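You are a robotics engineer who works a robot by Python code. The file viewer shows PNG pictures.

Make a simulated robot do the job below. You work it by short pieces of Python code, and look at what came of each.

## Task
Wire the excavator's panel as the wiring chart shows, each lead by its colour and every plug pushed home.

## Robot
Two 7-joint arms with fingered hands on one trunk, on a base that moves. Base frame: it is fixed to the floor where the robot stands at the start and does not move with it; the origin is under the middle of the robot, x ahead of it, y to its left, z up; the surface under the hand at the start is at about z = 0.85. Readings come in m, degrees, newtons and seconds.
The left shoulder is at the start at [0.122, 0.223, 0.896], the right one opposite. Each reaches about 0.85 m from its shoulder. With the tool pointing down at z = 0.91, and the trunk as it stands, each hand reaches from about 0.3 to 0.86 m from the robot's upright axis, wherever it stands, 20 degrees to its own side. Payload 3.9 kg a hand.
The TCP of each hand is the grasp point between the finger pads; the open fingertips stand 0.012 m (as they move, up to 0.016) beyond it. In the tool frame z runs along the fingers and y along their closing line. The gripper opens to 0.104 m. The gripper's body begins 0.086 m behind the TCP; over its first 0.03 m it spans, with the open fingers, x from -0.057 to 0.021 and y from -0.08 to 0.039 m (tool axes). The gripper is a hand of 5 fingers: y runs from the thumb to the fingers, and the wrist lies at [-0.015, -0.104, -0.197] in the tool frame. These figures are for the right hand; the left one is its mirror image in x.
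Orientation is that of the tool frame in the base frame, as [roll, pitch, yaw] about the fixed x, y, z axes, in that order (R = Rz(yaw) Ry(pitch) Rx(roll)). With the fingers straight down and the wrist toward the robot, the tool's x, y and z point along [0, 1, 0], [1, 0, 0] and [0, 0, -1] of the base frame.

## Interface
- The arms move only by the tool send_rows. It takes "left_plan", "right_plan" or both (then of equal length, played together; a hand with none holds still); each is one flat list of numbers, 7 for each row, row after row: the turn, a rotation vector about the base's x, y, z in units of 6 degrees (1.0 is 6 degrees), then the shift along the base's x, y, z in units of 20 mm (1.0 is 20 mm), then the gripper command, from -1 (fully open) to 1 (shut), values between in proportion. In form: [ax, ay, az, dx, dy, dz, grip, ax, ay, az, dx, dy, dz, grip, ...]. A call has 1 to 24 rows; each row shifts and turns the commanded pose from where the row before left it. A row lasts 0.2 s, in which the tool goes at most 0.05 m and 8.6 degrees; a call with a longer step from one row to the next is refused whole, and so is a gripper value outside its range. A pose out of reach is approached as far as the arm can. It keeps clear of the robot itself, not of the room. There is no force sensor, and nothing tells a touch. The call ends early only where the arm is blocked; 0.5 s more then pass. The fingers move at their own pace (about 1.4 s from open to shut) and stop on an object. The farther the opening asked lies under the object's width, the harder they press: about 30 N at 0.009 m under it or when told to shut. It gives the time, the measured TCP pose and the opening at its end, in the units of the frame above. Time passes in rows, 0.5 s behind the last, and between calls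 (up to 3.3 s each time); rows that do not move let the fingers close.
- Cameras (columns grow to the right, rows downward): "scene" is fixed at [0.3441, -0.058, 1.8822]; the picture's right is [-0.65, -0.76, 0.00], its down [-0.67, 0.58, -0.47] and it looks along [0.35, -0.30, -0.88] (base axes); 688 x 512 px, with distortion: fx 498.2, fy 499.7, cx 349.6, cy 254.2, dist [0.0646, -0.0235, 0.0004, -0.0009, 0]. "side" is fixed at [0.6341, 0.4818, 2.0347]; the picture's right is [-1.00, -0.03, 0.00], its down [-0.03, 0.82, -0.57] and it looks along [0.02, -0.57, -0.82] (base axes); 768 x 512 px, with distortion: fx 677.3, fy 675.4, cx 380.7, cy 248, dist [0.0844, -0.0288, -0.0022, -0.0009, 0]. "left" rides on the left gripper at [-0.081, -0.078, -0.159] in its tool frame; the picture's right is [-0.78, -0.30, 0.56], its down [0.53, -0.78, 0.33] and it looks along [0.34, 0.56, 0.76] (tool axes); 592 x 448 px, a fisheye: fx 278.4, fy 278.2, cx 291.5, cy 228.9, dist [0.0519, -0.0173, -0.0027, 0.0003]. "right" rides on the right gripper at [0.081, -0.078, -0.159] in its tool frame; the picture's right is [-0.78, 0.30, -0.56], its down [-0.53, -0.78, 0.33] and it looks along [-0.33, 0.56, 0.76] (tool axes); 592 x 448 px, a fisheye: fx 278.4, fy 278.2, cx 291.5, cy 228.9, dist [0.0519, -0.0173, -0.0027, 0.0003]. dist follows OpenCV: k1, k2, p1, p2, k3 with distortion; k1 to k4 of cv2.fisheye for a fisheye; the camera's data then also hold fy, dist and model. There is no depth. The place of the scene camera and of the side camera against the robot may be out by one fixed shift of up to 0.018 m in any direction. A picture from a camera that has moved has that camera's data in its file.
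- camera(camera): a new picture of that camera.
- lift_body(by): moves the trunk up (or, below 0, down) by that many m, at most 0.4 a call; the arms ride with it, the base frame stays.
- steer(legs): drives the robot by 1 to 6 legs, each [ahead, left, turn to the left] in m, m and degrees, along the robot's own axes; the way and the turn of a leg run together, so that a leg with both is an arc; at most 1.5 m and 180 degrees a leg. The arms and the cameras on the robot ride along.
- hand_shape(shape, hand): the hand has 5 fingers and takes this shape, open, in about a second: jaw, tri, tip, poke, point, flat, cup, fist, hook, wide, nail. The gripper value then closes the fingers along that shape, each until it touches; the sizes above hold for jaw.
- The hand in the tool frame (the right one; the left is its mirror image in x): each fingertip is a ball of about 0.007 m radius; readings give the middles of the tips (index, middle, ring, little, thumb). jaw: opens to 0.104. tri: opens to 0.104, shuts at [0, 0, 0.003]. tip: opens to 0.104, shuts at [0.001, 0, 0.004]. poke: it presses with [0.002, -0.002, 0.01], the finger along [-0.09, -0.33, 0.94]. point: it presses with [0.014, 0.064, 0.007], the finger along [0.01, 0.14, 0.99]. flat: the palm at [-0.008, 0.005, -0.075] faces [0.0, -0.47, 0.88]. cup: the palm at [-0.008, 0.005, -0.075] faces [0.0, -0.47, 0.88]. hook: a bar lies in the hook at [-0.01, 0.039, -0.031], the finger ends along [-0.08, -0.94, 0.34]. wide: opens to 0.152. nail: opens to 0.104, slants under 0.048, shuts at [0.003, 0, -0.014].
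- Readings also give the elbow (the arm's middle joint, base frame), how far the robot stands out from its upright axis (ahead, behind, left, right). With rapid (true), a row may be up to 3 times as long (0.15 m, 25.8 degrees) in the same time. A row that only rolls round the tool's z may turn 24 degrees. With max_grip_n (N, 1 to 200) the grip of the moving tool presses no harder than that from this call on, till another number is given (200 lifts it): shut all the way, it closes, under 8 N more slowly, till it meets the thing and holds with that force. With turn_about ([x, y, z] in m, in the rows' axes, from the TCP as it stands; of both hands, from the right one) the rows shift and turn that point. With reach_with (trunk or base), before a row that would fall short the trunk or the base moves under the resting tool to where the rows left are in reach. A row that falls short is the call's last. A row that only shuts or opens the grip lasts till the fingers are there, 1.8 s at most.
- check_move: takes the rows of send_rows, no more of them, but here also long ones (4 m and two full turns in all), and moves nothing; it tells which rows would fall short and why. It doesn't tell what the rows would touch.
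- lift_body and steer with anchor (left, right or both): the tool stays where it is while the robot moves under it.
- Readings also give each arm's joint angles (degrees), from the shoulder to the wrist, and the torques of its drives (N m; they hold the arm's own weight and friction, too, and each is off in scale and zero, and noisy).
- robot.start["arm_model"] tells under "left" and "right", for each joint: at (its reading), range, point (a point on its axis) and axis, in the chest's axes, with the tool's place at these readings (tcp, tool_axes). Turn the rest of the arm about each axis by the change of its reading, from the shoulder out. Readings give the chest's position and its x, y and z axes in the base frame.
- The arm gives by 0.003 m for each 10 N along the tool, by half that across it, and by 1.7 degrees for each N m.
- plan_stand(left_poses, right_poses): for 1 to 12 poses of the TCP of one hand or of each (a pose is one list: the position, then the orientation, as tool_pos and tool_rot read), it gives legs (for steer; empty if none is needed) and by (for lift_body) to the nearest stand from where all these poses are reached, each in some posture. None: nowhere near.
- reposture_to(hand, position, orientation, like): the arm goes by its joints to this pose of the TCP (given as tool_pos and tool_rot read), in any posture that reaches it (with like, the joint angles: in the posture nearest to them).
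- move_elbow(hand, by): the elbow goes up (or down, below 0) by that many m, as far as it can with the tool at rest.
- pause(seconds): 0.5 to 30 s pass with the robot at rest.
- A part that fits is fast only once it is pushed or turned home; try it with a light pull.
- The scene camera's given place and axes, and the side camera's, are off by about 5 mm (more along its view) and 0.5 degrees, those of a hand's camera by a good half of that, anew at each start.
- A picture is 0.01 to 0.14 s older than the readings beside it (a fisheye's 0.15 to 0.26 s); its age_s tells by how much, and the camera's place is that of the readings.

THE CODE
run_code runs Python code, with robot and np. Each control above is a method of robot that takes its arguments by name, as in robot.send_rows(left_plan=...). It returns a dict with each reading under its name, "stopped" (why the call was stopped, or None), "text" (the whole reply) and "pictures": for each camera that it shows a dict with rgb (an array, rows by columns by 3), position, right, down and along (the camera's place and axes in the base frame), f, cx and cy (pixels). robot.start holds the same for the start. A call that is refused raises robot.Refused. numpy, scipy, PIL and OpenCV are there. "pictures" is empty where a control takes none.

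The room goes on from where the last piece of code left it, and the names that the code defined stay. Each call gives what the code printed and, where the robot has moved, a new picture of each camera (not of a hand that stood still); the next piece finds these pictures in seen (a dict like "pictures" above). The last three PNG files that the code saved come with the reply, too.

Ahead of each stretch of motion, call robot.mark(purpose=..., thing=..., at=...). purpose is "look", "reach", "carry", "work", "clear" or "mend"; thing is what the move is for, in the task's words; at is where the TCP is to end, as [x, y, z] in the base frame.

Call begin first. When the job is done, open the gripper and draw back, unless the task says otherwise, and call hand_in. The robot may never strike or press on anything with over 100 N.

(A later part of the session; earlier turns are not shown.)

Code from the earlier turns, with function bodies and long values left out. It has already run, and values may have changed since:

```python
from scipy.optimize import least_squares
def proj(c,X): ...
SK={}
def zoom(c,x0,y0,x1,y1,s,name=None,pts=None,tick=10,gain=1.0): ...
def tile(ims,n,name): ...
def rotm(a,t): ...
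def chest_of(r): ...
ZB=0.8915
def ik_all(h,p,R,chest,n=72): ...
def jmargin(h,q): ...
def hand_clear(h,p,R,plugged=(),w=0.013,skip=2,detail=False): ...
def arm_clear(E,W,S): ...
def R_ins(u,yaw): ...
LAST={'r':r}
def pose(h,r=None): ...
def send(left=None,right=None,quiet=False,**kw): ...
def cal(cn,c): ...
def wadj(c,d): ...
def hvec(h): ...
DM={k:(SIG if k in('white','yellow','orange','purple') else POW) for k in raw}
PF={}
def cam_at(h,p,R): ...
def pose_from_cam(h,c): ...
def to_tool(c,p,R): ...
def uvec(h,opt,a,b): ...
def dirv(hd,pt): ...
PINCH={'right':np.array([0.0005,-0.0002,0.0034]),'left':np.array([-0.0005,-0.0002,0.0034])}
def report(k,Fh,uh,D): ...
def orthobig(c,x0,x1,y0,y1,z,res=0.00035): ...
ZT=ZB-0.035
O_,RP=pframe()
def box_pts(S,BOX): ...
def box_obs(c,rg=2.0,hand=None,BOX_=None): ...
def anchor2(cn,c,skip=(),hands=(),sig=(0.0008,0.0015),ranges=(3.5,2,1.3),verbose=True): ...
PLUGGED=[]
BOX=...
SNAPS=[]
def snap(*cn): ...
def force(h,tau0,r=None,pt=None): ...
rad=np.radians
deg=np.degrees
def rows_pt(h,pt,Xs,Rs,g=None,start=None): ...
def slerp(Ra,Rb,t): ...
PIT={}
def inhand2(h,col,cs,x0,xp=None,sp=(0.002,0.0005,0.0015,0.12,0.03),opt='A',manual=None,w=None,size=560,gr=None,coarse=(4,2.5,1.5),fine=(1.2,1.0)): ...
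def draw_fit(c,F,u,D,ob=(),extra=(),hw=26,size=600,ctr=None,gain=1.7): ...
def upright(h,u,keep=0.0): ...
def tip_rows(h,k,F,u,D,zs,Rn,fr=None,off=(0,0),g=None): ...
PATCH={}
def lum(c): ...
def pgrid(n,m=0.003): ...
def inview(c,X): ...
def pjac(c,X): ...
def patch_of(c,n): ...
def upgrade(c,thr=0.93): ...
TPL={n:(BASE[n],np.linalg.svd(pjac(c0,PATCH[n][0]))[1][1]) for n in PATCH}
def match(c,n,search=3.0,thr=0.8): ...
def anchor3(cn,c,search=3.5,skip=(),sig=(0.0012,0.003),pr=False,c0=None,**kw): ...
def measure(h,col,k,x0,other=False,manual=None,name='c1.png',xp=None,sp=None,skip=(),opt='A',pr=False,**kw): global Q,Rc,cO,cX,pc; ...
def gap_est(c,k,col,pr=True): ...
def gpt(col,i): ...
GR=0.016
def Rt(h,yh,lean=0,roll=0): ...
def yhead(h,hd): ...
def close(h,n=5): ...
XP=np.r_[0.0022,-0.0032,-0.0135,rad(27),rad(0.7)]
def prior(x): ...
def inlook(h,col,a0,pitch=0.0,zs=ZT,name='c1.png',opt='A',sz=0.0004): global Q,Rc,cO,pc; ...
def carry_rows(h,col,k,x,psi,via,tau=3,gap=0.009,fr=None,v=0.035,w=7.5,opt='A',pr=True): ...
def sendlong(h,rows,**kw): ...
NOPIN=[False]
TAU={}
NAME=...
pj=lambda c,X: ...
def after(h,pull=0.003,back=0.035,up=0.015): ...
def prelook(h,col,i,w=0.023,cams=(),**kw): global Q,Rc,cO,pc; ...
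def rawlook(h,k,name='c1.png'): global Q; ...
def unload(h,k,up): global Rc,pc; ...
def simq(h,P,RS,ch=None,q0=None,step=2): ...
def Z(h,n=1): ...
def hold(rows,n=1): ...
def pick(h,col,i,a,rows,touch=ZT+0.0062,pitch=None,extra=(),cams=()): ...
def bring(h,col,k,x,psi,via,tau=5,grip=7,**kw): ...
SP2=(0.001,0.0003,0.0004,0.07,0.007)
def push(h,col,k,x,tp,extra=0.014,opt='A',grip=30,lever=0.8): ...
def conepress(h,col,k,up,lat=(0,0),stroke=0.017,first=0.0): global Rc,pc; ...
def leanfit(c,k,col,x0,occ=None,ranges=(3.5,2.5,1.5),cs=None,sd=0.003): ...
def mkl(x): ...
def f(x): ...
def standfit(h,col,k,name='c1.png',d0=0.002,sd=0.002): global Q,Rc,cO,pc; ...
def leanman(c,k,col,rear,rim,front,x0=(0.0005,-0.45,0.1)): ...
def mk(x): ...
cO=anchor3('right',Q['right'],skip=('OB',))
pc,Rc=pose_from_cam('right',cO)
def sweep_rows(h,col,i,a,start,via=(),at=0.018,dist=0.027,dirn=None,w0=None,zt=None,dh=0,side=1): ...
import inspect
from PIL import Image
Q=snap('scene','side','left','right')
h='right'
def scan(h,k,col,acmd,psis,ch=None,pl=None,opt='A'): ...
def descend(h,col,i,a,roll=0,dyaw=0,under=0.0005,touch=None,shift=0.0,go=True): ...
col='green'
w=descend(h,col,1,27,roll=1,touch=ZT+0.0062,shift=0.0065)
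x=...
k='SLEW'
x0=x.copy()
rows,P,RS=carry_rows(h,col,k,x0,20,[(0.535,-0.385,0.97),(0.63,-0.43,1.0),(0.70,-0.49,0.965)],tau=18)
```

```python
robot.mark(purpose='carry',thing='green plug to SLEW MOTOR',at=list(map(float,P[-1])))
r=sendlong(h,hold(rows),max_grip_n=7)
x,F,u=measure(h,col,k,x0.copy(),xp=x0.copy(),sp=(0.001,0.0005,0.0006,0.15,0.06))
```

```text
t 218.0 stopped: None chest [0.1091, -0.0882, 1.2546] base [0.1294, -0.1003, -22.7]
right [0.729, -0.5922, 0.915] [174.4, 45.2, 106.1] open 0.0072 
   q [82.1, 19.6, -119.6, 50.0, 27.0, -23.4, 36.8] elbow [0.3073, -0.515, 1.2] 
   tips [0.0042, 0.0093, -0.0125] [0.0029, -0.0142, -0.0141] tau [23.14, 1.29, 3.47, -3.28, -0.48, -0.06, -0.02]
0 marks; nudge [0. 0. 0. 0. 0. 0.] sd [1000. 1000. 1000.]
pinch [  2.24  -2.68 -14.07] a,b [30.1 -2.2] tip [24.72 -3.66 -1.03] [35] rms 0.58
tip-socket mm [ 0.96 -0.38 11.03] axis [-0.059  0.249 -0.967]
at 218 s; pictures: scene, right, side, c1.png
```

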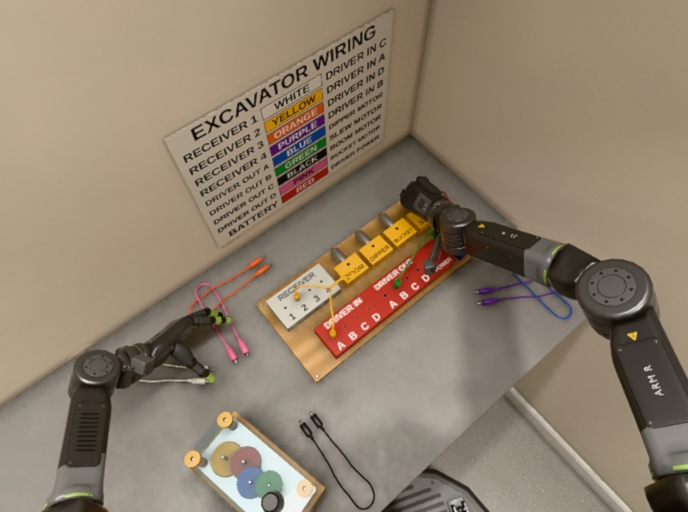

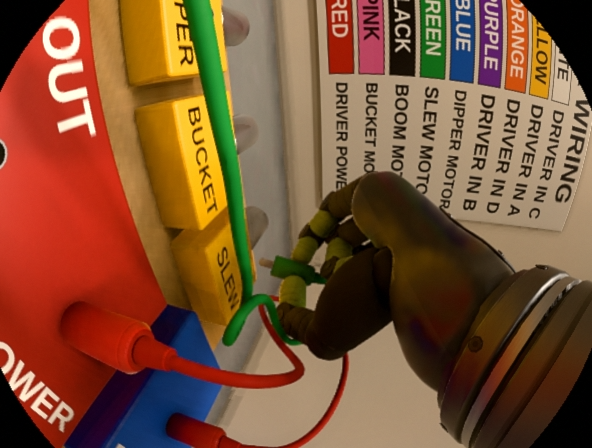

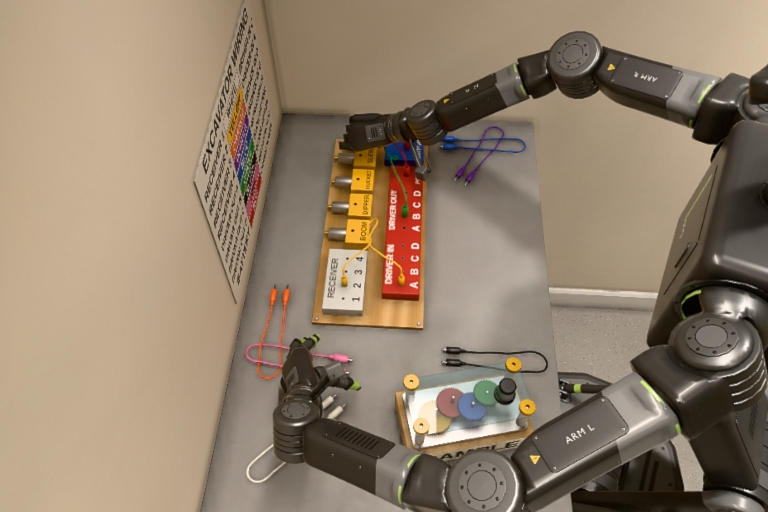

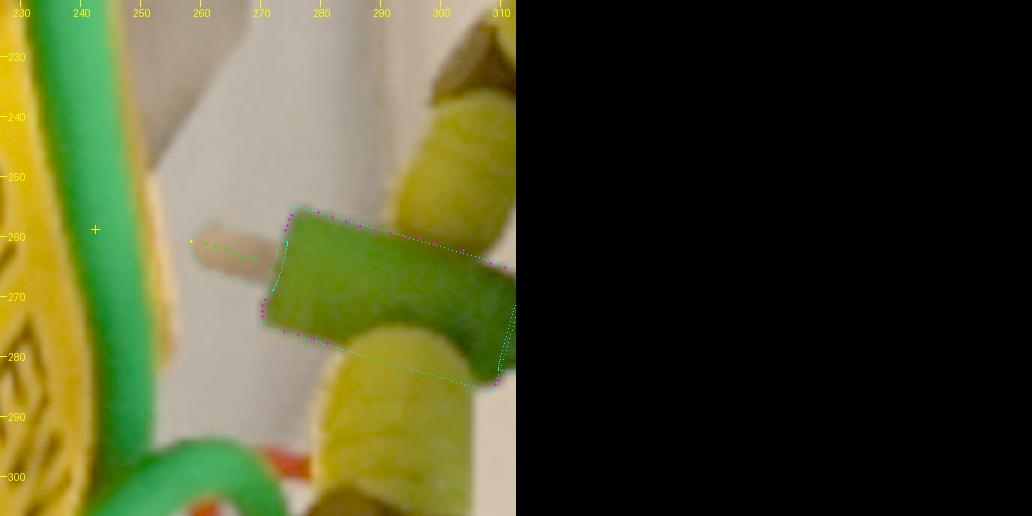

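```python
print(list(PATCH));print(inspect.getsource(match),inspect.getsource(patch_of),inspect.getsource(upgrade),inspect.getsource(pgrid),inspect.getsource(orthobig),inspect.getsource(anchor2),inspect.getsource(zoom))
c=cal(h,Q[h]);print(c['position'])
pts=list(proj(c,[SK[q] for q in('SLEW','BUC','DIP','PW','BAT','OD')]))
zoom(c,0,60,340,448,3,gain=1.6,pts=pts).save('c1.png')
orthobig(c,0.57,0.79,-0.65,-0.42,ZB,res=0.00025).save('c2.png')
```

```text
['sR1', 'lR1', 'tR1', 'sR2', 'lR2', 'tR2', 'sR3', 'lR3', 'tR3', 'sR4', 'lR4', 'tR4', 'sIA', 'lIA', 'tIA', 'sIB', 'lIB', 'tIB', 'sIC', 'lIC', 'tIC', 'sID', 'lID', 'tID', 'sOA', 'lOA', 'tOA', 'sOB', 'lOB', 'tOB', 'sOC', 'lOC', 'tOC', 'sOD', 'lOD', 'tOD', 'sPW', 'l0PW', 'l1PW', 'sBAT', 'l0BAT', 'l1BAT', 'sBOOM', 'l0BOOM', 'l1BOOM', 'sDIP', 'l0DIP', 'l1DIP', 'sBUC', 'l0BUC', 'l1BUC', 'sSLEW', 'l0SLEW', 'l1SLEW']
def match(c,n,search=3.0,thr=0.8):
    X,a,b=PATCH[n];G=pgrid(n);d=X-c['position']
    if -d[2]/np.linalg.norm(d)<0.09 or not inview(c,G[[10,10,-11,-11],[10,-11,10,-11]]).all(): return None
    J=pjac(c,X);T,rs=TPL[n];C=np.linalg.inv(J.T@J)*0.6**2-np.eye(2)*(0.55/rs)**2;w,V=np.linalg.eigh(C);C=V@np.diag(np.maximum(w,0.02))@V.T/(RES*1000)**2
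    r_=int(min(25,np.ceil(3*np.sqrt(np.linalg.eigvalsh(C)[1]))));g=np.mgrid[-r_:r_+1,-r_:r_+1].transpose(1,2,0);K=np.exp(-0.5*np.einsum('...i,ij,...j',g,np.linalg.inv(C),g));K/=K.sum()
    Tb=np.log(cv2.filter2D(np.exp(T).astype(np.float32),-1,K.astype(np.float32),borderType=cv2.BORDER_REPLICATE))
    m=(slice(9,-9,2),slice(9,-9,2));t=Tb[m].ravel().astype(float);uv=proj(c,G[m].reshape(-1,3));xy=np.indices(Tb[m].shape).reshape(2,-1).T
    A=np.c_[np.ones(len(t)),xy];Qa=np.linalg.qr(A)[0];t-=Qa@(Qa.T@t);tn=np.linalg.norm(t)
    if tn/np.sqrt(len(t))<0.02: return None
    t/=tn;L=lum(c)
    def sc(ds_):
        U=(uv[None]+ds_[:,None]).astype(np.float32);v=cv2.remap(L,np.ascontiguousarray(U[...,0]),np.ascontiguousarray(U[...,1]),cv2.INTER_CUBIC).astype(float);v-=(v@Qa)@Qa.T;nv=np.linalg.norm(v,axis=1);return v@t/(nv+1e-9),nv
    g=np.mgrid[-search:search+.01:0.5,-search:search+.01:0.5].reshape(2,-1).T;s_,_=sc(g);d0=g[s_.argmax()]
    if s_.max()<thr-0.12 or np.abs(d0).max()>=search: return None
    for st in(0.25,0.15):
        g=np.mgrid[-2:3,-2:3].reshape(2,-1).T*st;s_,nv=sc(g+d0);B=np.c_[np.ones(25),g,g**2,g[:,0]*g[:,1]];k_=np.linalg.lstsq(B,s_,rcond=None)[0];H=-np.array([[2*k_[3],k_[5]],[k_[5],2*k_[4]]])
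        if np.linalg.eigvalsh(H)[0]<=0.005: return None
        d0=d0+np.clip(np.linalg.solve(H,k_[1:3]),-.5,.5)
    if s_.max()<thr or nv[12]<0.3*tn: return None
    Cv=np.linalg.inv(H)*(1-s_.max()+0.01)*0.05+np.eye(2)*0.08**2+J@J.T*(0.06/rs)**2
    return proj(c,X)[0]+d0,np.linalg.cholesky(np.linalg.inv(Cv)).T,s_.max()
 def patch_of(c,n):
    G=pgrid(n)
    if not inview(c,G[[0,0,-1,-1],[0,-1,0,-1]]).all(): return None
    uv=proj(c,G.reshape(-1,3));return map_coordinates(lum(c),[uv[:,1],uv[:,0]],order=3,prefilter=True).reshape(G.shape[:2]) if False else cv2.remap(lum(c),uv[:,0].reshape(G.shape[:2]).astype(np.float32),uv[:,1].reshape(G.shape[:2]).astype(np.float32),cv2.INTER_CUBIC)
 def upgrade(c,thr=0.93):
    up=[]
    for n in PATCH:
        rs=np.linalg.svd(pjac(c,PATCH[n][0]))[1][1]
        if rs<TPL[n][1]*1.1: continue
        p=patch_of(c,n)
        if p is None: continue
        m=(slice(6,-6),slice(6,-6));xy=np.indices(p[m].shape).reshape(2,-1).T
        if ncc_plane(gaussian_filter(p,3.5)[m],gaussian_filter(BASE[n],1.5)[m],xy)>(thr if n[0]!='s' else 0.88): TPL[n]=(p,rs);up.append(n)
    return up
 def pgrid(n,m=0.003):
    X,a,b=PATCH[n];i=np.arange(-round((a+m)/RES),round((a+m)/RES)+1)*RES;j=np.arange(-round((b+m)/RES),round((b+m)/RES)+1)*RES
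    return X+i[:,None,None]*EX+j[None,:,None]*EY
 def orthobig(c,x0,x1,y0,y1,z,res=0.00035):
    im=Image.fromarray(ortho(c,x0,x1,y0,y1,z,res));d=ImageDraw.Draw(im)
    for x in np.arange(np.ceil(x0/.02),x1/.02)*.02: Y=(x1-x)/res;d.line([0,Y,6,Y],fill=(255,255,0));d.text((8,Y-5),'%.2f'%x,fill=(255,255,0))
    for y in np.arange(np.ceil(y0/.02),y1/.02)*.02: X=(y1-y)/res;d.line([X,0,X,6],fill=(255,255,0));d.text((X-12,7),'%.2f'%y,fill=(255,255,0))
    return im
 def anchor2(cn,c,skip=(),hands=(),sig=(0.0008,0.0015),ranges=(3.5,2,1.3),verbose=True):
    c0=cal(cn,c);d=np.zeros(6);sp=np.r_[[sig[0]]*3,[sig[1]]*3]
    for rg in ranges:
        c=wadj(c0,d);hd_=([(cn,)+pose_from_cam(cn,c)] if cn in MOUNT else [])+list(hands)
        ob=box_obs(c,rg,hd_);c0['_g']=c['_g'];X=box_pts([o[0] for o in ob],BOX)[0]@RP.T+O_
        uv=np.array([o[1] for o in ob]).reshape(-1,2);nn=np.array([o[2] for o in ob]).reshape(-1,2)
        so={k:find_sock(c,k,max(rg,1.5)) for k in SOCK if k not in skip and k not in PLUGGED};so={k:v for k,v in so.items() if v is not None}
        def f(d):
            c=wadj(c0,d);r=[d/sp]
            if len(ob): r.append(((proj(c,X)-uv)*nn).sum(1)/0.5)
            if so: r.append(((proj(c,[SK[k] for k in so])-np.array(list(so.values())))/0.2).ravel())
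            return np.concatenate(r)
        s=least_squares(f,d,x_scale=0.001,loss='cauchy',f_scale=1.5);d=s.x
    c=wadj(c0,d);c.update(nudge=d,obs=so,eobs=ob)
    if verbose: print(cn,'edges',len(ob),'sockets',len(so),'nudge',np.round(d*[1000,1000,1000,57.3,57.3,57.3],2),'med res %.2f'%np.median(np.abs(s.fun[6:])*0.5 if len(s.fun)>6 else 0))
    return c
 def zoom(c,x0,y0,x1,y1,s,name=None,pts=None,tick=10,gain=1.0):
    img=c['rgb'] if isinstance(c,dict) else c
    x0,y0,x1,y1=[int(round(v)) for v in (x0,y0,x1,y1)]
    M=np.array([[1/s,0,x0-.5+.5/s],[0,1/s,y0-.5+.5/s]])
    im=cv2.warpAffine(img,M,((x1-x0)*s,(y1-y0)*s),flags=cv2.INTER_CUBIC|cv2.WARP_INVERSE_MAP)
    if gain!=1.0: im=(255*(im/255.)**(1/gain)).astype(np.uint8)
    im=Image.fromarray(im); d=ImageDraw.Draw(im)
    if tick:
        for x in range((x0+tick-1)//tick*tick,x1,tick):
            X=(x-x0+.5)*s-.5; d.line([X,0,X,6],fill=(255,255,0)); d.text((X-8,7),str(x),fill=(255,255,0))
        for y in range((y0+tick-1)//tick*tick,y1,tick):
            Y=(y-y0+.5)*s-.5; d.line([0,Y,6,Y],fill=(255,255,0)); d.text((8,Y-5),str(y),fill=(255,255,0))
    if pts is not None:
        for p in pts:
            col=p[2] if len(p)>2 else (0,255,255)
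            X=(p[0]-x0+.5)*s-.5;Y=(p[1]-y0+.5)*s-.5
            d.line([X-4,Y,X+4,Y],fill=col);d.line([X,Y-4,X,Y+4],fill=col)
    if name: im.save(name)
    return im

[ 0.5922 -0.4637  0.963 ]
at 218 s; pictures: c1.png, c2.png
```

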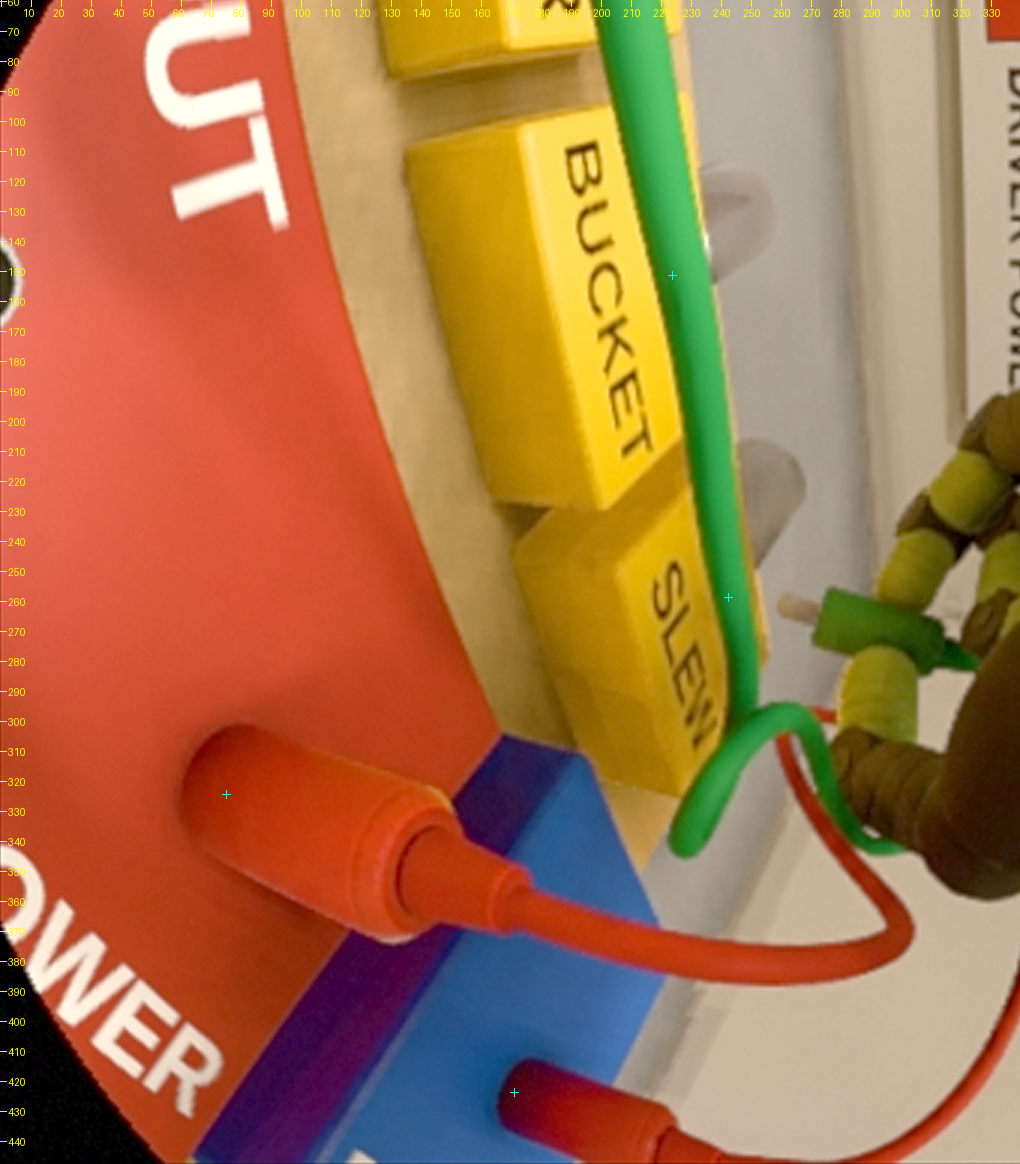

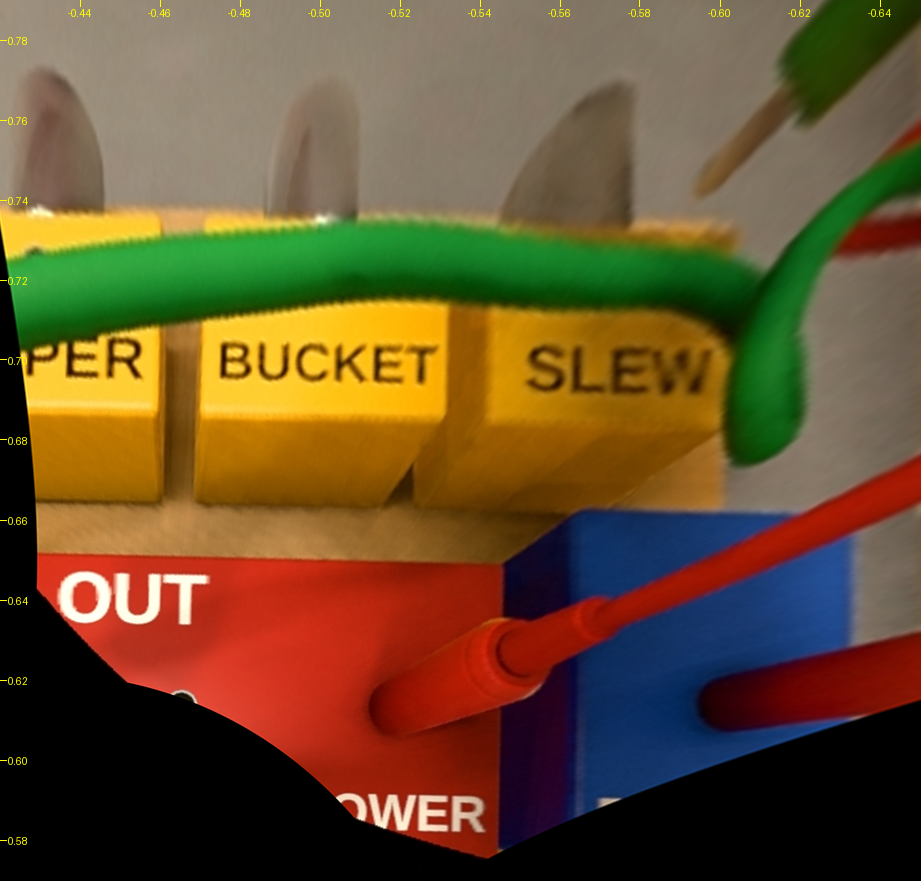

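```python
print({q:SK[q] for q in('OD','PW','BAT','SLEW','BUC','DIP')})
Q=snap(h);c=cal(h,Q[h]);print(c['position'],Q[h].get('age_s'))
for n in PATCH:
    o=match(c,n,10,thr=0.6)
    if o: print(n,np.round(o[0]-proj(c,PATCH[n][0])[0],1),round(o[2],2),TPL[n][1])
print({n:(np.round(PATCH[n][0],4),PATCH[n][1:]) for n in('l0SLEW','l1SLEW','l0BUC','l1BUC','tOD')})
ims=[]
for n in('l0SLEW','l1SLEW','l0BUC','l1BUC','tOD','l1DIP'):
    p=patch_of(c,n)
    for a_ in(TPL[n][0],p):
        if a_ is None: a_=np.zeros((10,10))+np.eye(10)
        ims.append(Image.fromarray((255*(a_-a_.min())/(np.ptp(a_))).astype(np.uint8)[::-1,::-1]).convert('RGB').resize((260,200)))
tile(ims,4,'c1.png')
```

```text
{'OD': array([ 0.6132, -0.4664,  0.8861]), 'PW': array([ 0.612 , -0.5183,  0.8861]), 'BAT': array([ 0.6133, -0.5993,  0.8861]), 'SLEW': array([ 0.7191, -0.5746,  0.8861]), 'BUC': array([ 0.7206, -0.5027,  0.8861]), 'DIP': array([ 0.7221, -0.4306,  0.8861])}
[ 0.5922 -0.4638  0.9632] 0.165
sBAT [-2.2 -2.7] 0.76 0.31829794652089166
l0BUC [ 1.5 -2.9] 0.67 0.33702628817091695
l1BUC [ 1.7 -2.1] 0.64 0.34367558080283545
sSLEW [-6.5  0.4] 0.64 0.3229832698616593
l1SLEW [ 1.3 -0.9] 0.67 0.32642108226071975
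{'l0SLEW': (array([ 0.6948, -0.5876,  0.8861]), (0.009, 0.0125)), 'l1SLEW': (array([ 0.6954, -0.5606,  0.8861]), (0.009, 0.0125)), 'l0BUC': (array([ 0.6963, -0.5156,  0.8861]), (0.009, 0.0125)), 'l1BUC': (array([ 0.697 , -0.4886,  0.8861]), (0.009, 0.0125)), 'tOD': (array([ 0.6357, -0.4669,  0.8861]), (0.0105, 0.015))}
at 222 s; pictures: c1.png
```

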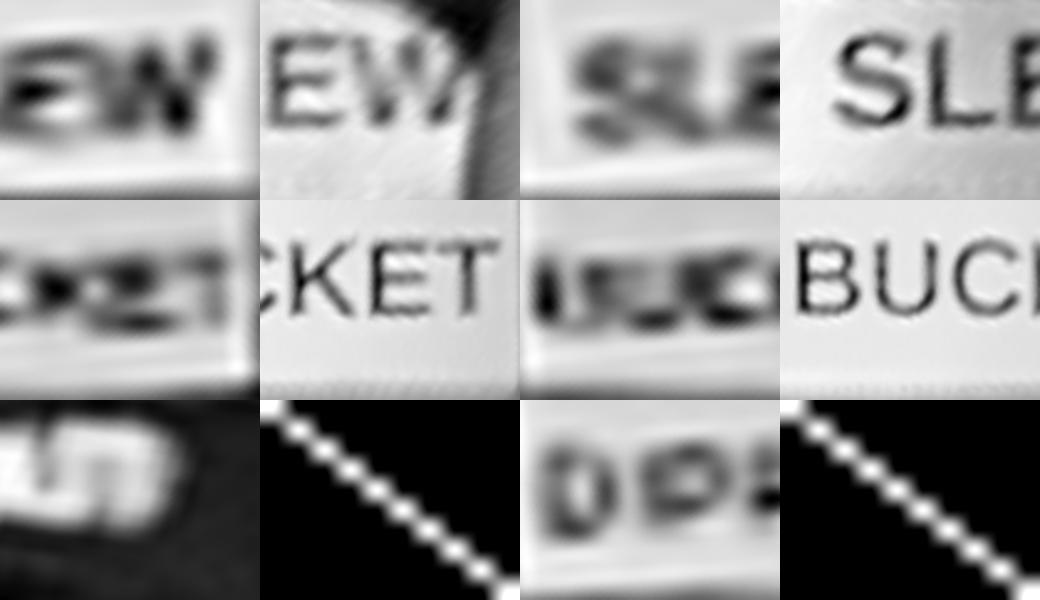

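```python
c2=anchor2(h,Q[h],skip=('SLEW','BUC','DIP','OD'),sig=(0.0012,0.003),ranges=(5,3,2,1.3))
print(BOX)
pts=[tuple(o[1])+((255,0,255),) for o in c2['eobs']]+list(proj(c2,[SK[q] for q in('SLEW','BUC','DIP','PW','BAT','OD')]))
im=zoom(c2,0,0,340,448,3,gain=1.6,pts=pts);im.save('c1.png')
pc2,Rc2=pose_from_cam(h,c2);print('tip-socket',np.round((pc2+Rc2@(F+u*0.01)-SK[k])*1000,1))
# best earlier views of the motors
best=[]
for j,(q,r_) in enumerate(SNAPS):
    for cn in q:
        if cn in('left','right'):
            c=cal(cn,q[cn])
            if inview(c,np.array([SK['SLEW']]))[0]: best.append((round(float(np.linalg.svd(pjac(c,SK['SLEW']))[1][1]),2),j,cn))
print(sorted(best)[::-1][:25])
```

```text
right edges 68 sockets 0 nudge [-1.02 -0.64 -2.4  -0.21 -0.39  0.07] med res 0.22
{'drv': array([-0.0366,  0.0369, -0.3213,  0.0216, -0.0275, -0.0015]), 'rec': array([ 0.0731,  0.1528, -0.0797,  0.0639, -0.0275, -0.0015]), 'bat': array([-0.0372,  0.0522, -0.4045, -0.3359, -0.0275, -0.0015]), 'm1': array([ 0.073 ,  0.1221, -0.1588, -0.0968, -0.0275, -0.0015]), 'm2': array([ 0.0729,  0.1223, -0.2312, -0.1689, -0.0275, -0.0015]), 'm3': array([ 0.073 ,  0.1222, -0.3026, -0.241 , -0.0275, -0.0015]), 'm4': array([ 0.0732,  0.1222, -0.3744, -0.3132, -0.0275, -0.0015]), 'brd': array([-0.0469,  0.173 , -0.4178,  0.0817, -0.035 , -0.0275])}
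tip-socket [ 0.5 -1.2 10.1]
[(0.63, 85, 'right'), (0.63, 84, 'right'), (0.4, 49, 'right'), (0.35, 82, 'right'), (0.35, 81, 'right'), (0.35, 50, 'right'), (0.33, 83, 'right'), (0.32, 19, 'right'), (0.25, 14, 'right'), (0.25, 13, 'right'), (0.23, 18, 'right'), (0.2, 17, 'right'), (0.2, 16, 'right'), (0.19, 74, 'right'), (0.18, 51, 'right'), (0.18, 21, 'right'), (0.18, 20, 'right'), (0.16, 57, 'right'), (0.16, 48, 'right'), (0.16, 22, 'right'), (0.15, 15, 'right'), (0.14, 82, 'left'), (0.14, 77, 'left'), (0.14, 72, 'left'), (0.14, 31, 'left')]
at 222 s; pictures: c1.png
```

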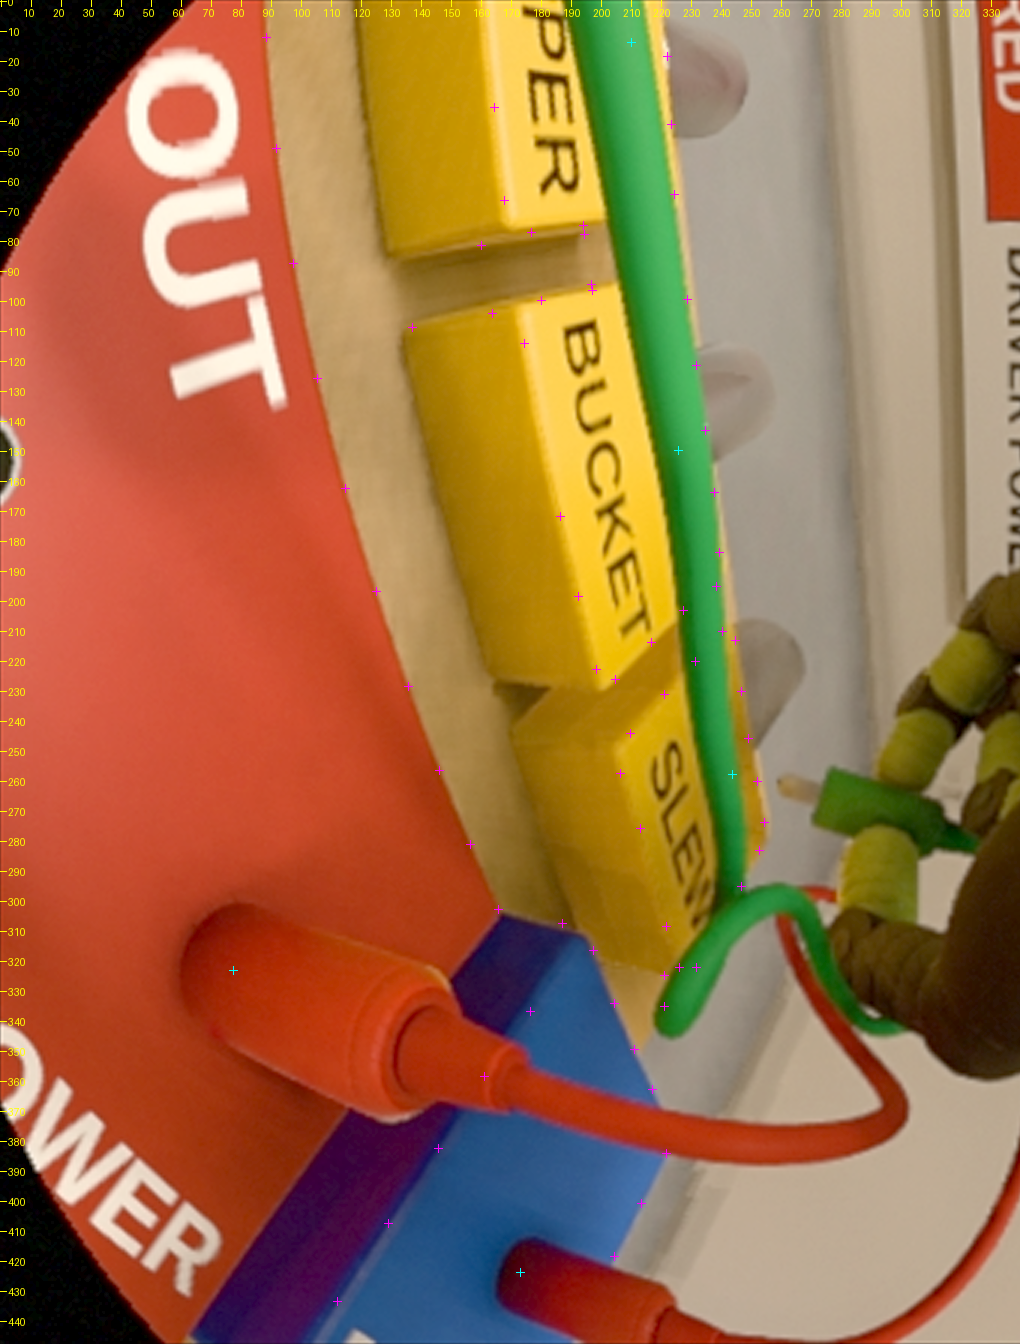

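```python
_anchor3=anchor3
def anchor4(cn,c,search=3.5,skip=(),sig=(0.0012,0.003),pr=False,c0=None,**kw):
    """lettering and sockets; where there are few of them, the block edges too"""
    ca=_anchor3(cn,c,search,skip,sig,pr,c0)
    if cn in('scene','side') or (len(ca['obs'])>=8 and ca['sd'][:3].max()<0.0006): return ca
    c_in=dict(c0) if c0 is not None else cal(cn,c);d=ca['nudge'].copy();sp=np.r_[[sig[0]]*3,[sig[1]]*3]
    for rg in((5,3,2,1.3) if len(ca['obs'])<3 else(2.5,1.5)):
        c=wadj(c_in,d);c['_l']=lum(c_in);ob=box_obs(c,rg,[(cn,)+pose_from_cam(cn,c)]);c_in['_g']=c['_g']
        X=box_pts([o[0] for o in ob],BOX)[0]@RP.T+O_ if len(ob) else None;uv=np.array([o[1] for o in ob]).reshape(-1,2);nn=np.array([o[2] for o in ob]).reshape(-1,2)
        obs={}
        if rg<=2.5:
            for n in PATCH:
                if n[0]=='s' and(n[1:] in PLUGGED or n[1:] in skip): continue
                o=match(c,n,max(rg,1.5)+0.5)
                if o: obs[n]=o
        P_=[PATCH[n][0] for n in obs];U=np.array([o[0] for o in obs.values()]);W=np.array([o[1] for o in obs.values()])
        def f(d):
            c=wadj(c_in,d);r=[d/sp]
            if len(ob): r.append(((proj(c,X)-uv)*nn).sum(1)/0.7)
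            if obs: r.append(np.einsum('nij,nj->ni',W,proj(c,P_)-U).ravel())
            return np.concatenate(r)
        s=least_squares(f,d,x_scale=0.001,loss='cauchy',f_scale=1.5);d=s.x
    c=wadj(c_in,d);c['nudge']=d;c['obs']={n:o[0] for n,o in obs.items()};c['eobs']=ob;c['sd']=np.sqrt(np.diag(np.linalg.inv(s.jac.T@s.jac)));print('(with %d edges)'%len(ob),end=' ')
    return c
anchor3=anchor4
x,F,u=measure(h,col,k,x,xp=x0.copy(),sp=(0.001,0.0005,0.0006,0.15,0.06),name=None)
def lineup(h,col,k,x,z=0.002,acmd=45,opt='A',off=(0,0)):
    D=DM[col];u=uvec(h,opt,x[3],x[4]);F=x[:3]+u*GR;Rn=upright(h,uvec(h,opt,rad(acmd),x[4]));z0=(pc+Rc@(F+u*D['Lp']))[2]-ZB
    robot.mark(purpose='work',thing='%s plug into %s'%(col,NAME[k]),at=list(map(float,SK[k]-Rn@(F+u*D['Lp']))))
    rows,P,RS=tip_rows(h,k,F,u,D,[0.5*(z0+z),z],Rn,fr=[.65,1],off=off);send(**{h:hold(rows)},quiet=True)
    return measure(h,col,k,x,xp=x,sp=SP2,opt=opt,coarse=(2,1.5))[0]
x=lineup(h,col,k,x)
```

```text
(with 64 edges) 0 marks; nudge [-1.2 -0.6 -2.4 -4.3 -8.   0.4] sd [0.2 0.4 0.3]
pinch [  2.14  -3.01 -13.8 ] a,b [26.7 -1.6] tip [25.36 -3.72 -2.11] [35] rms 0.38
tip-socket mm [-0.11 -0.19 10.59] axis [-0.063  0.301 -0.952]
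(with 62 edges) 0 marks; nudge [-2.7 -0.6 -0.9  1.3 -0.6  7. ] sd [0.3 0.4 0.3]
pinch [  2.08  -2.99 -13.77] a,b [25.8 -1.6] tip [25.47 -3.7  -2.45] [37] rms 0.68
tip-socket mm [0.79 0.35 1.22] axis [-0.126  0.308 -0.943]
at 227 s; pictures: scene, right, side, c1.png
```

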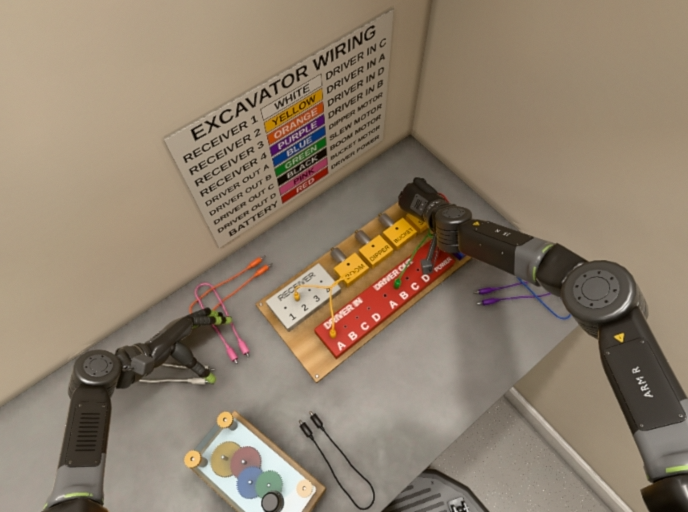

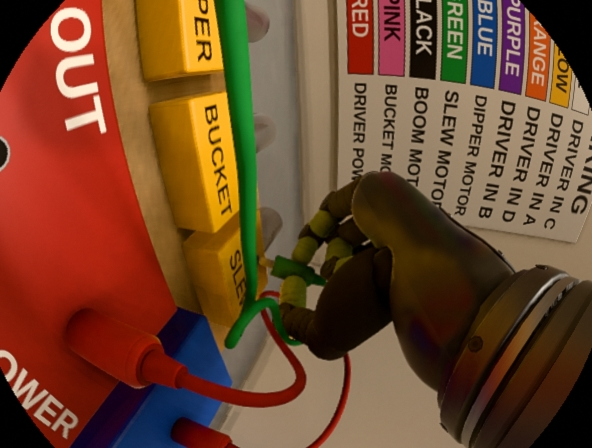

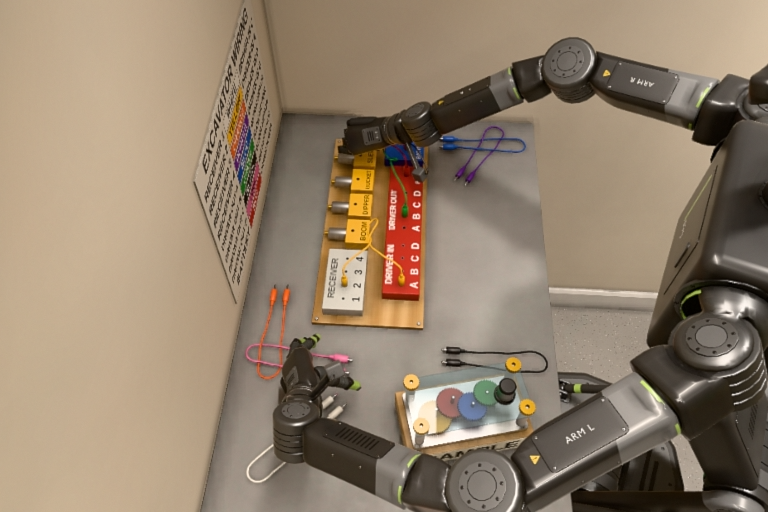

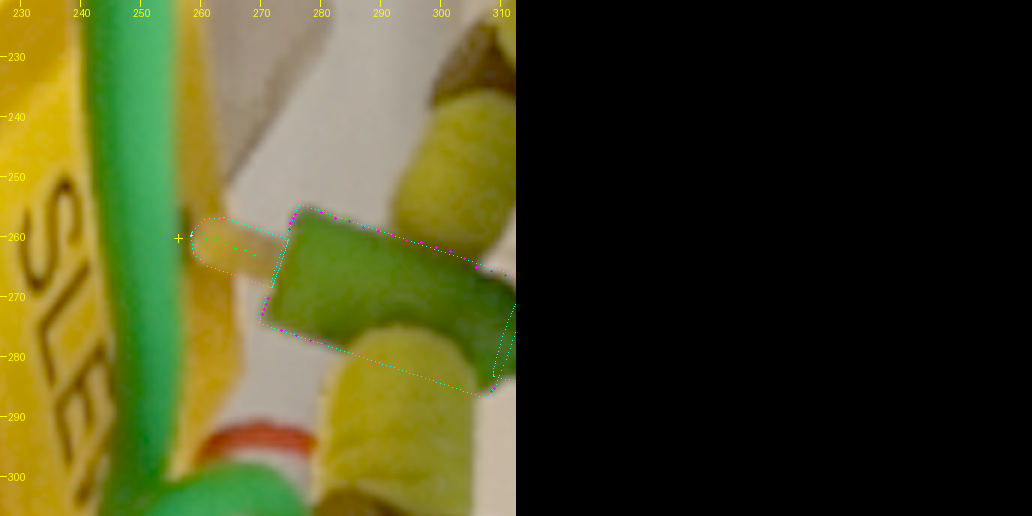

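```python
def enter2(h,col,k,x,deep=None,opt='A',off=(0,0),over=1.05,look=True):
    """set the pin's tip in the hole as it leans, then draw the pinch over the hole so that the plug stands"""
    D=DM[col];u=uvec(h,opt,x[3],x[4]);Lb=GR+D['Lp']-D['rp'];B=x[:3]+u*Lb;b0=pc+Rc@B;w=Rc@u
    deep=(0.001 if D['rp']>0.002 else 0.0016) if deep is None else deep;S=SK[k]+np.r_[off,0];lev=w*[1,1,0]*Lb*over;z0=b0[2]-ZB
    Xs=[S+[0,0,max(D['rp']+0.0006,0.5*(z0+D['rp']))],S+[0,0,0.0008],S+[0,0,-deep],S+[0,0,-deep]+lev*0.45,S+[0,0,-deep]+lev]
    rows,P,RS=rows_pt(h,B,Xs,[Rc]*5,start=(pc,Rc))
    robot.mark(purpose='work',thing='%s plug into %s'%(col,NAME[k]),at=list(map(float,P[-1])))
    TAU[h]=np.array(LAST['r'][h+'_joint torques']);r=send(**{h:hold(rows)},quiet=True);print('force',force(h,TAU[h])[0],'opening',r[h+'_opening'])
    return standcheck(h,col,k,x,opt)
def standcheck(h,col,k,x,opt='A',name='c1.png'):
    global Q,cO,pc,Rc
    D=DM[col];Q=snap(h);cO=anchor3(h,Q[h],skip=(k,));pc,Rc=pose_from_cam(h,cO);cT=to_tool(cO,pc,Rc);Lb=GR+D['Lp']-D['rp']
    G=pc+Rc@x[:3];e=G-SK[k];w=np.r_[-e[:2],-np.sqrt(Lb**2-e[0]**2-e[1]**2)]/Lb;ut=Rc.T@w;s_=(1 if h=='right' else -1)*(1 if opt=='A' else -1)
    x1=np.r_[x[:3],np.arctan2(ut[2],s_*ut[0]),np.arcsin(ut[1])];print(len(cO['obs']),'marks; pinch-socket',np.round(e*1000,1),'expected a,b',np.round(deg(x1[3:]),1))
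    NOPIN[0]=True
    try: x2,F,u,OB=inhand2(h,col,[cT],x1,x1,(0.001,0.0004,0.0005,0.2,0.05),opt,coarse=(3,2,1.5))
    finally: NOPIN[0]=False
    report(k,F,u,D);im=draw_fit(cT,F,u,D,OB[0],[Rc.T@(SK[k]-pc)],hw=28,ctr=F-u*0.002,gain=2.2,size=520)
    if name: im.save(name)
    return x2,pc+Rc@(F+u*D['Lp'])-SK[k]
x,tp=enter2(h,col,k,x,off=(0.0003,0))
```

```text
force [ 0.8 -2.   3.1] opening 0.0068
(with 77 edges) 1 marks; pinch-socket [ 0.1 -0.2 21.8] expected a,b [44.9 -1.2]
pinch [  2.53  -3.43 -13.43] a,b [41.3 -2.8] tip [22.05 -4.68  3.7 ] [24] rms 0.79
tip-socket mm [-1.7   1.23 -4.72] axis [-0.053  0.057 -0.997]
at 228 s; pictures: scene, right, side, c1.png
```

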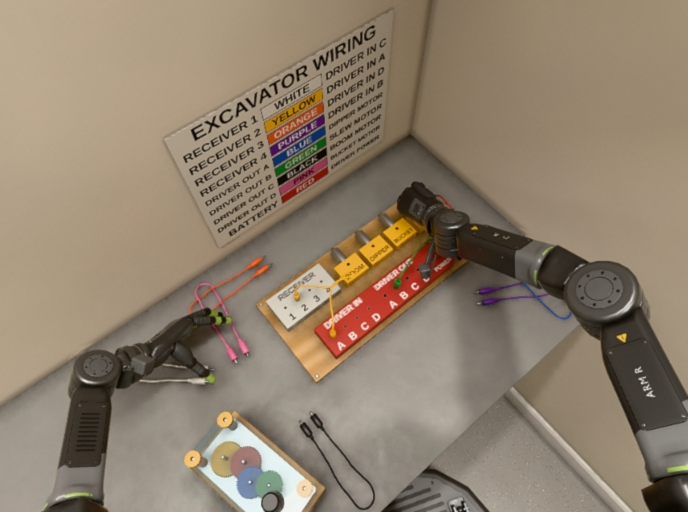

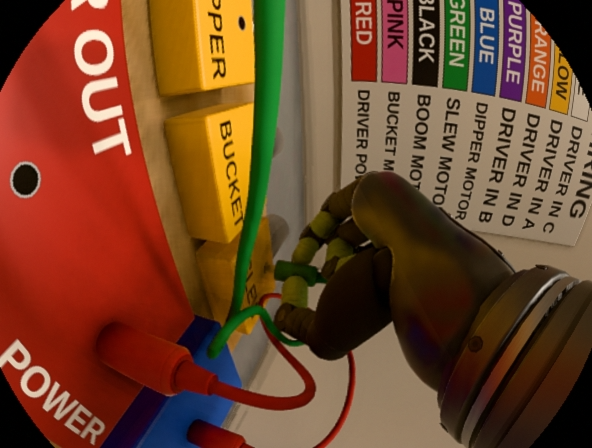

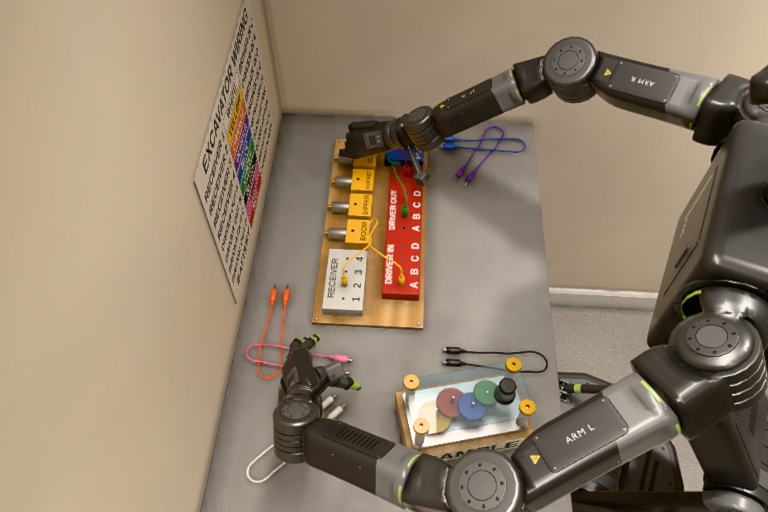

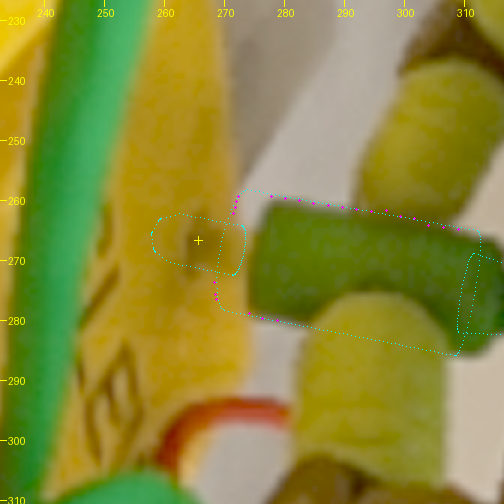

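```python
Q=snap(h);c=anchor3(h,Q[h],skip=(k,));pc,Rc=pose_from_cam(h,c);print(np.round(c['nudge']*1000,1),c['obs'].keys(),np.round((pc+Rc@XP[:3]-SK[k])*1000,1),LAST['r']['right_fingertips'][0],LAST['r']['right_fingertips'][4])
def stretch(c,x0,y0,x1,y1,s,pts=None,ch=None):
    a=c['rgb'][y0:y1,x0:x1].astype(float);lo,hi=np.percentile(a,1,axis=(0,1)),np.percentile(a,99,axis=(0,1));b=np.clip((c['rgb']-lo)/(hi-lo),0,1)*255
    return zoom(b.astype(np.uint8),x0,y0,x1,y1,s,pts=pts,gain=1.3)
a=stretch(c,252,248,322,290,14,pts=list(proj(c,[SK[k]+[0,0,z] for z in(0,.005,.01,.02,.03)])));b=stretch(c,256,256,284,280,24)
tile([a],1,'c1.png');b.save('c2.png')
```

```text
(with 72 edges) [-2.  -1.3 -0.7  2.  -1.5  5.4] dict_keys(['sDIP']) [-0.2 -0.4 21.7] [0.0025, 0.0103, -0.0126] [0.0021, -0.014, -0.0144]
at 228 s; pictures: c1.png, c2.png
```

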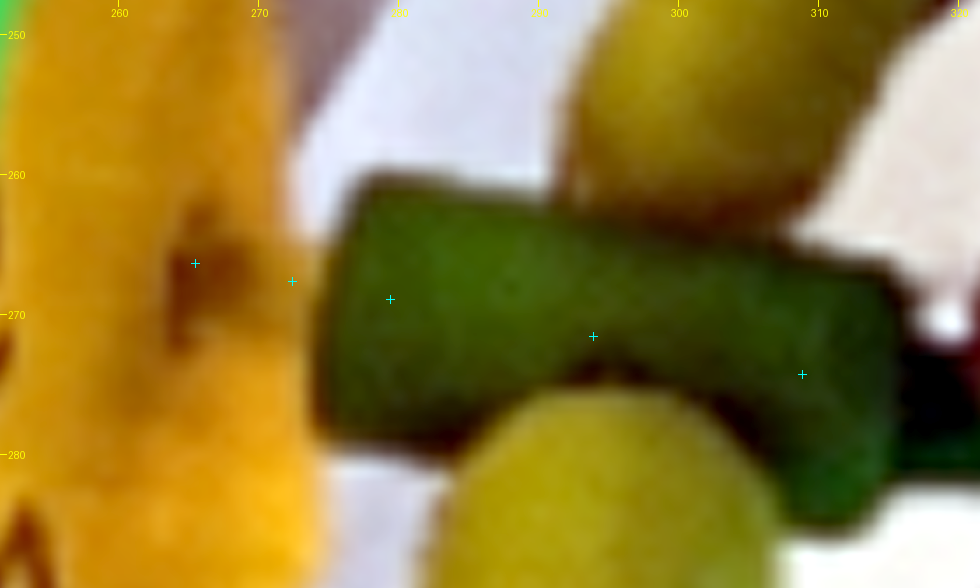

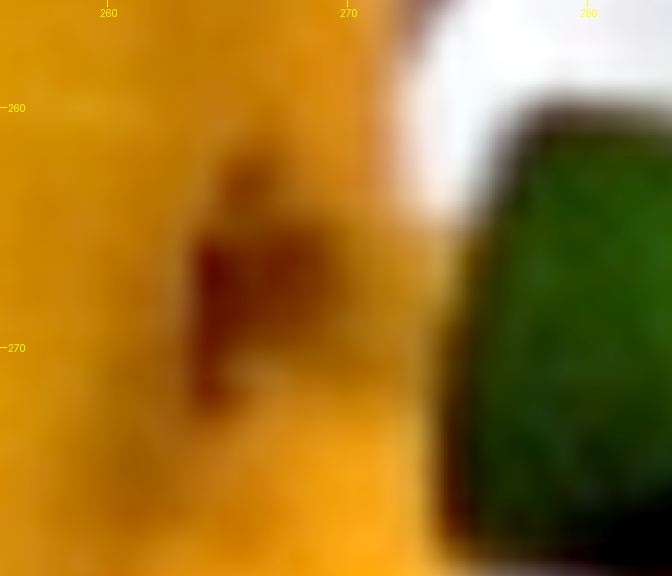

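```python
def pushto(h,col,k,d,lat=(0,0),roll=0,shift=0,grip=26,n=2,name='c1.png',hold_=1):
    """straight down by d; roll/shift: thumb side down / over, against the thumb's give"""
    p_,R_=pose(h);Y=R_[:,1]*[1,1,0];Y/=np.linalg.norm(Y);ax=np.cross(Y,[0,0,1.]);X=p_+R_@PINCH[h];f=np.arange(1,n+1)/n;l=np.minimum(1,f*1.6)
    rows,P,RS=rows_pt(h,PINCH[h],[X+np.r_[lat,0]*l_+(np.array([0,0,-d])-Y*shift)*f_ for f_,l_ in zip(f,l)],[rotm(ax,rad(roll)*f_)@R_ for f_ in f],start=(p_,R_))
    robot.mark(purpose='work',thing='%s plug: push home in %s'%(col,NAME[k]),at=list(map(float,P[-1])))
    r=send(**{h:hold(rows,hold_)},max_grip_n=grip,quiet=True);print('force',force(h,TAU[h])[0],'opening',r[h+'_opening'],'tips',r[h+'_fingertips'][0],r[h+'_fingertips'][4],r['stopped'])
    return gaplook(h,col,k,name)
def gaplook(h,col,k,name='c1.png'):
    global Q,cO,pc,Rc
    Q=snap(h);cO=anchor3(h,Q[h],skip=(k,));pc,Rc=pose_from_cam(h,cO);e=pc+Rc@(XP[:3]*([-1,1,1] if h=='left' else 1))-SK[k];print(len(cO['obs']),'marks; nudge',np.round(cO['nudge']*1000,1),'pinch-socket',np.round(e*1000,1));g=gap_est(cO,k,col)
    m=np.round(proj(cO,SK[k]+[0,0,0.015])[0]).astype(int);im=stretch(cO,m[0]-38,m[1]-22,m[0]+38,m[1]+22,10,pts=list(proj(cO,[SK[k]+[0,0,z] for z in(0,.005,.01,.02,.03)])))
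    if name: im.save(name)
    return g,e,im
g,e,im=pushto(h,col,k,0.005,lat=(0.0003,0))
```

```text
force [-5.1 -0.8 12.2] opening 0.0062 tips [0.004, 0.0104, -0.0128] [0.0021, -0.0138, -0.0143] None
(with 49 edges) 0 marks; nudge [-0.3 -2.3  1.3 24.8  4.3 -1.1] pinch-socket [ 1.4 -1.7 21.1]
edges at [(np.float64(8.8), 87), (np.float64(-5.4), 39), (np.float64(6.7), 35)]
at 229 s; pictures: scene, side, c1.png
```

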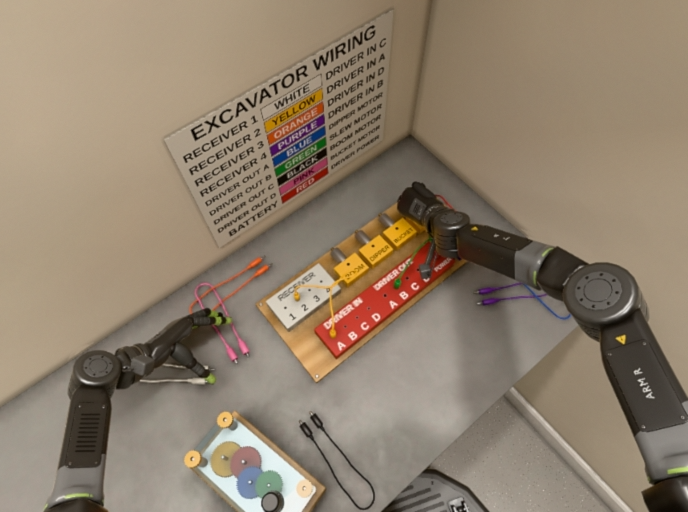

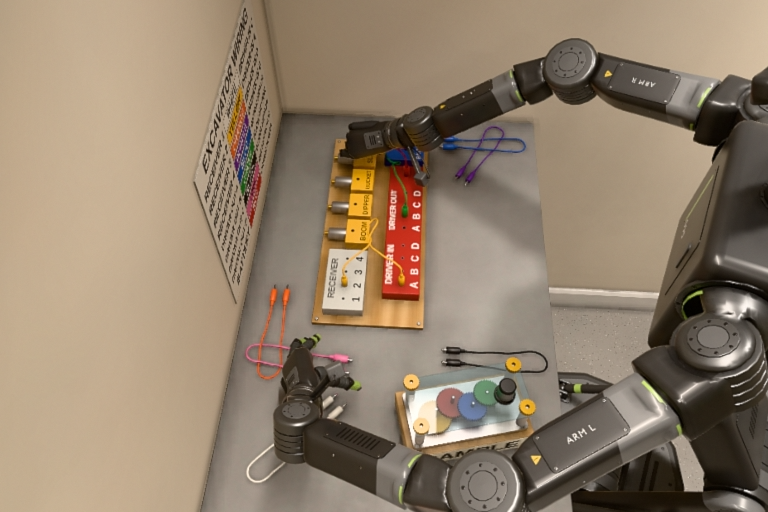

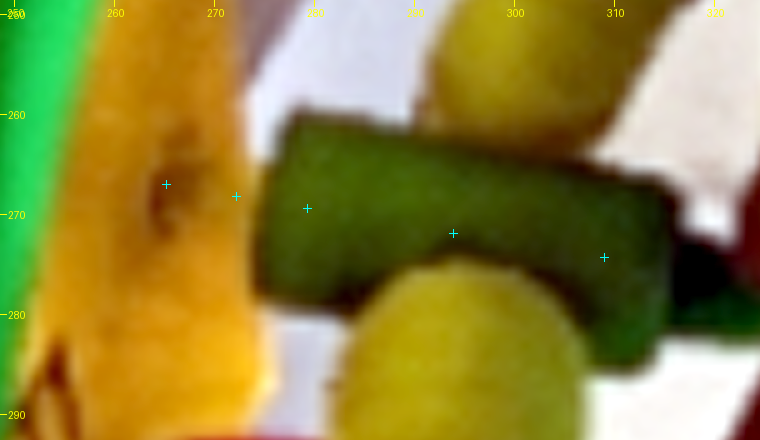

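```python
g,e,im=pushto(h,col,k,0.0,lat=(-0.0022,0.0003),n=2)
```

```text
force [ 5.6 -3.6  6.2] opening 0.0057 tips [0.004, 0.0104, -0.0128] [0.0021, -0.0138, -0.0143] None
(with 69 edges) 2 marks; nudge [-0.2 -1.5 -1.9 -0.6 -3.1  1.6] pinch-socket [-1.  -0.2 19.3]
edges at [(np.float64(6.7), 64), (np.float64(4.8), 30), (np.float64(2.3), 24)]
at 230 s; pictures: scene, side, c1.png
```

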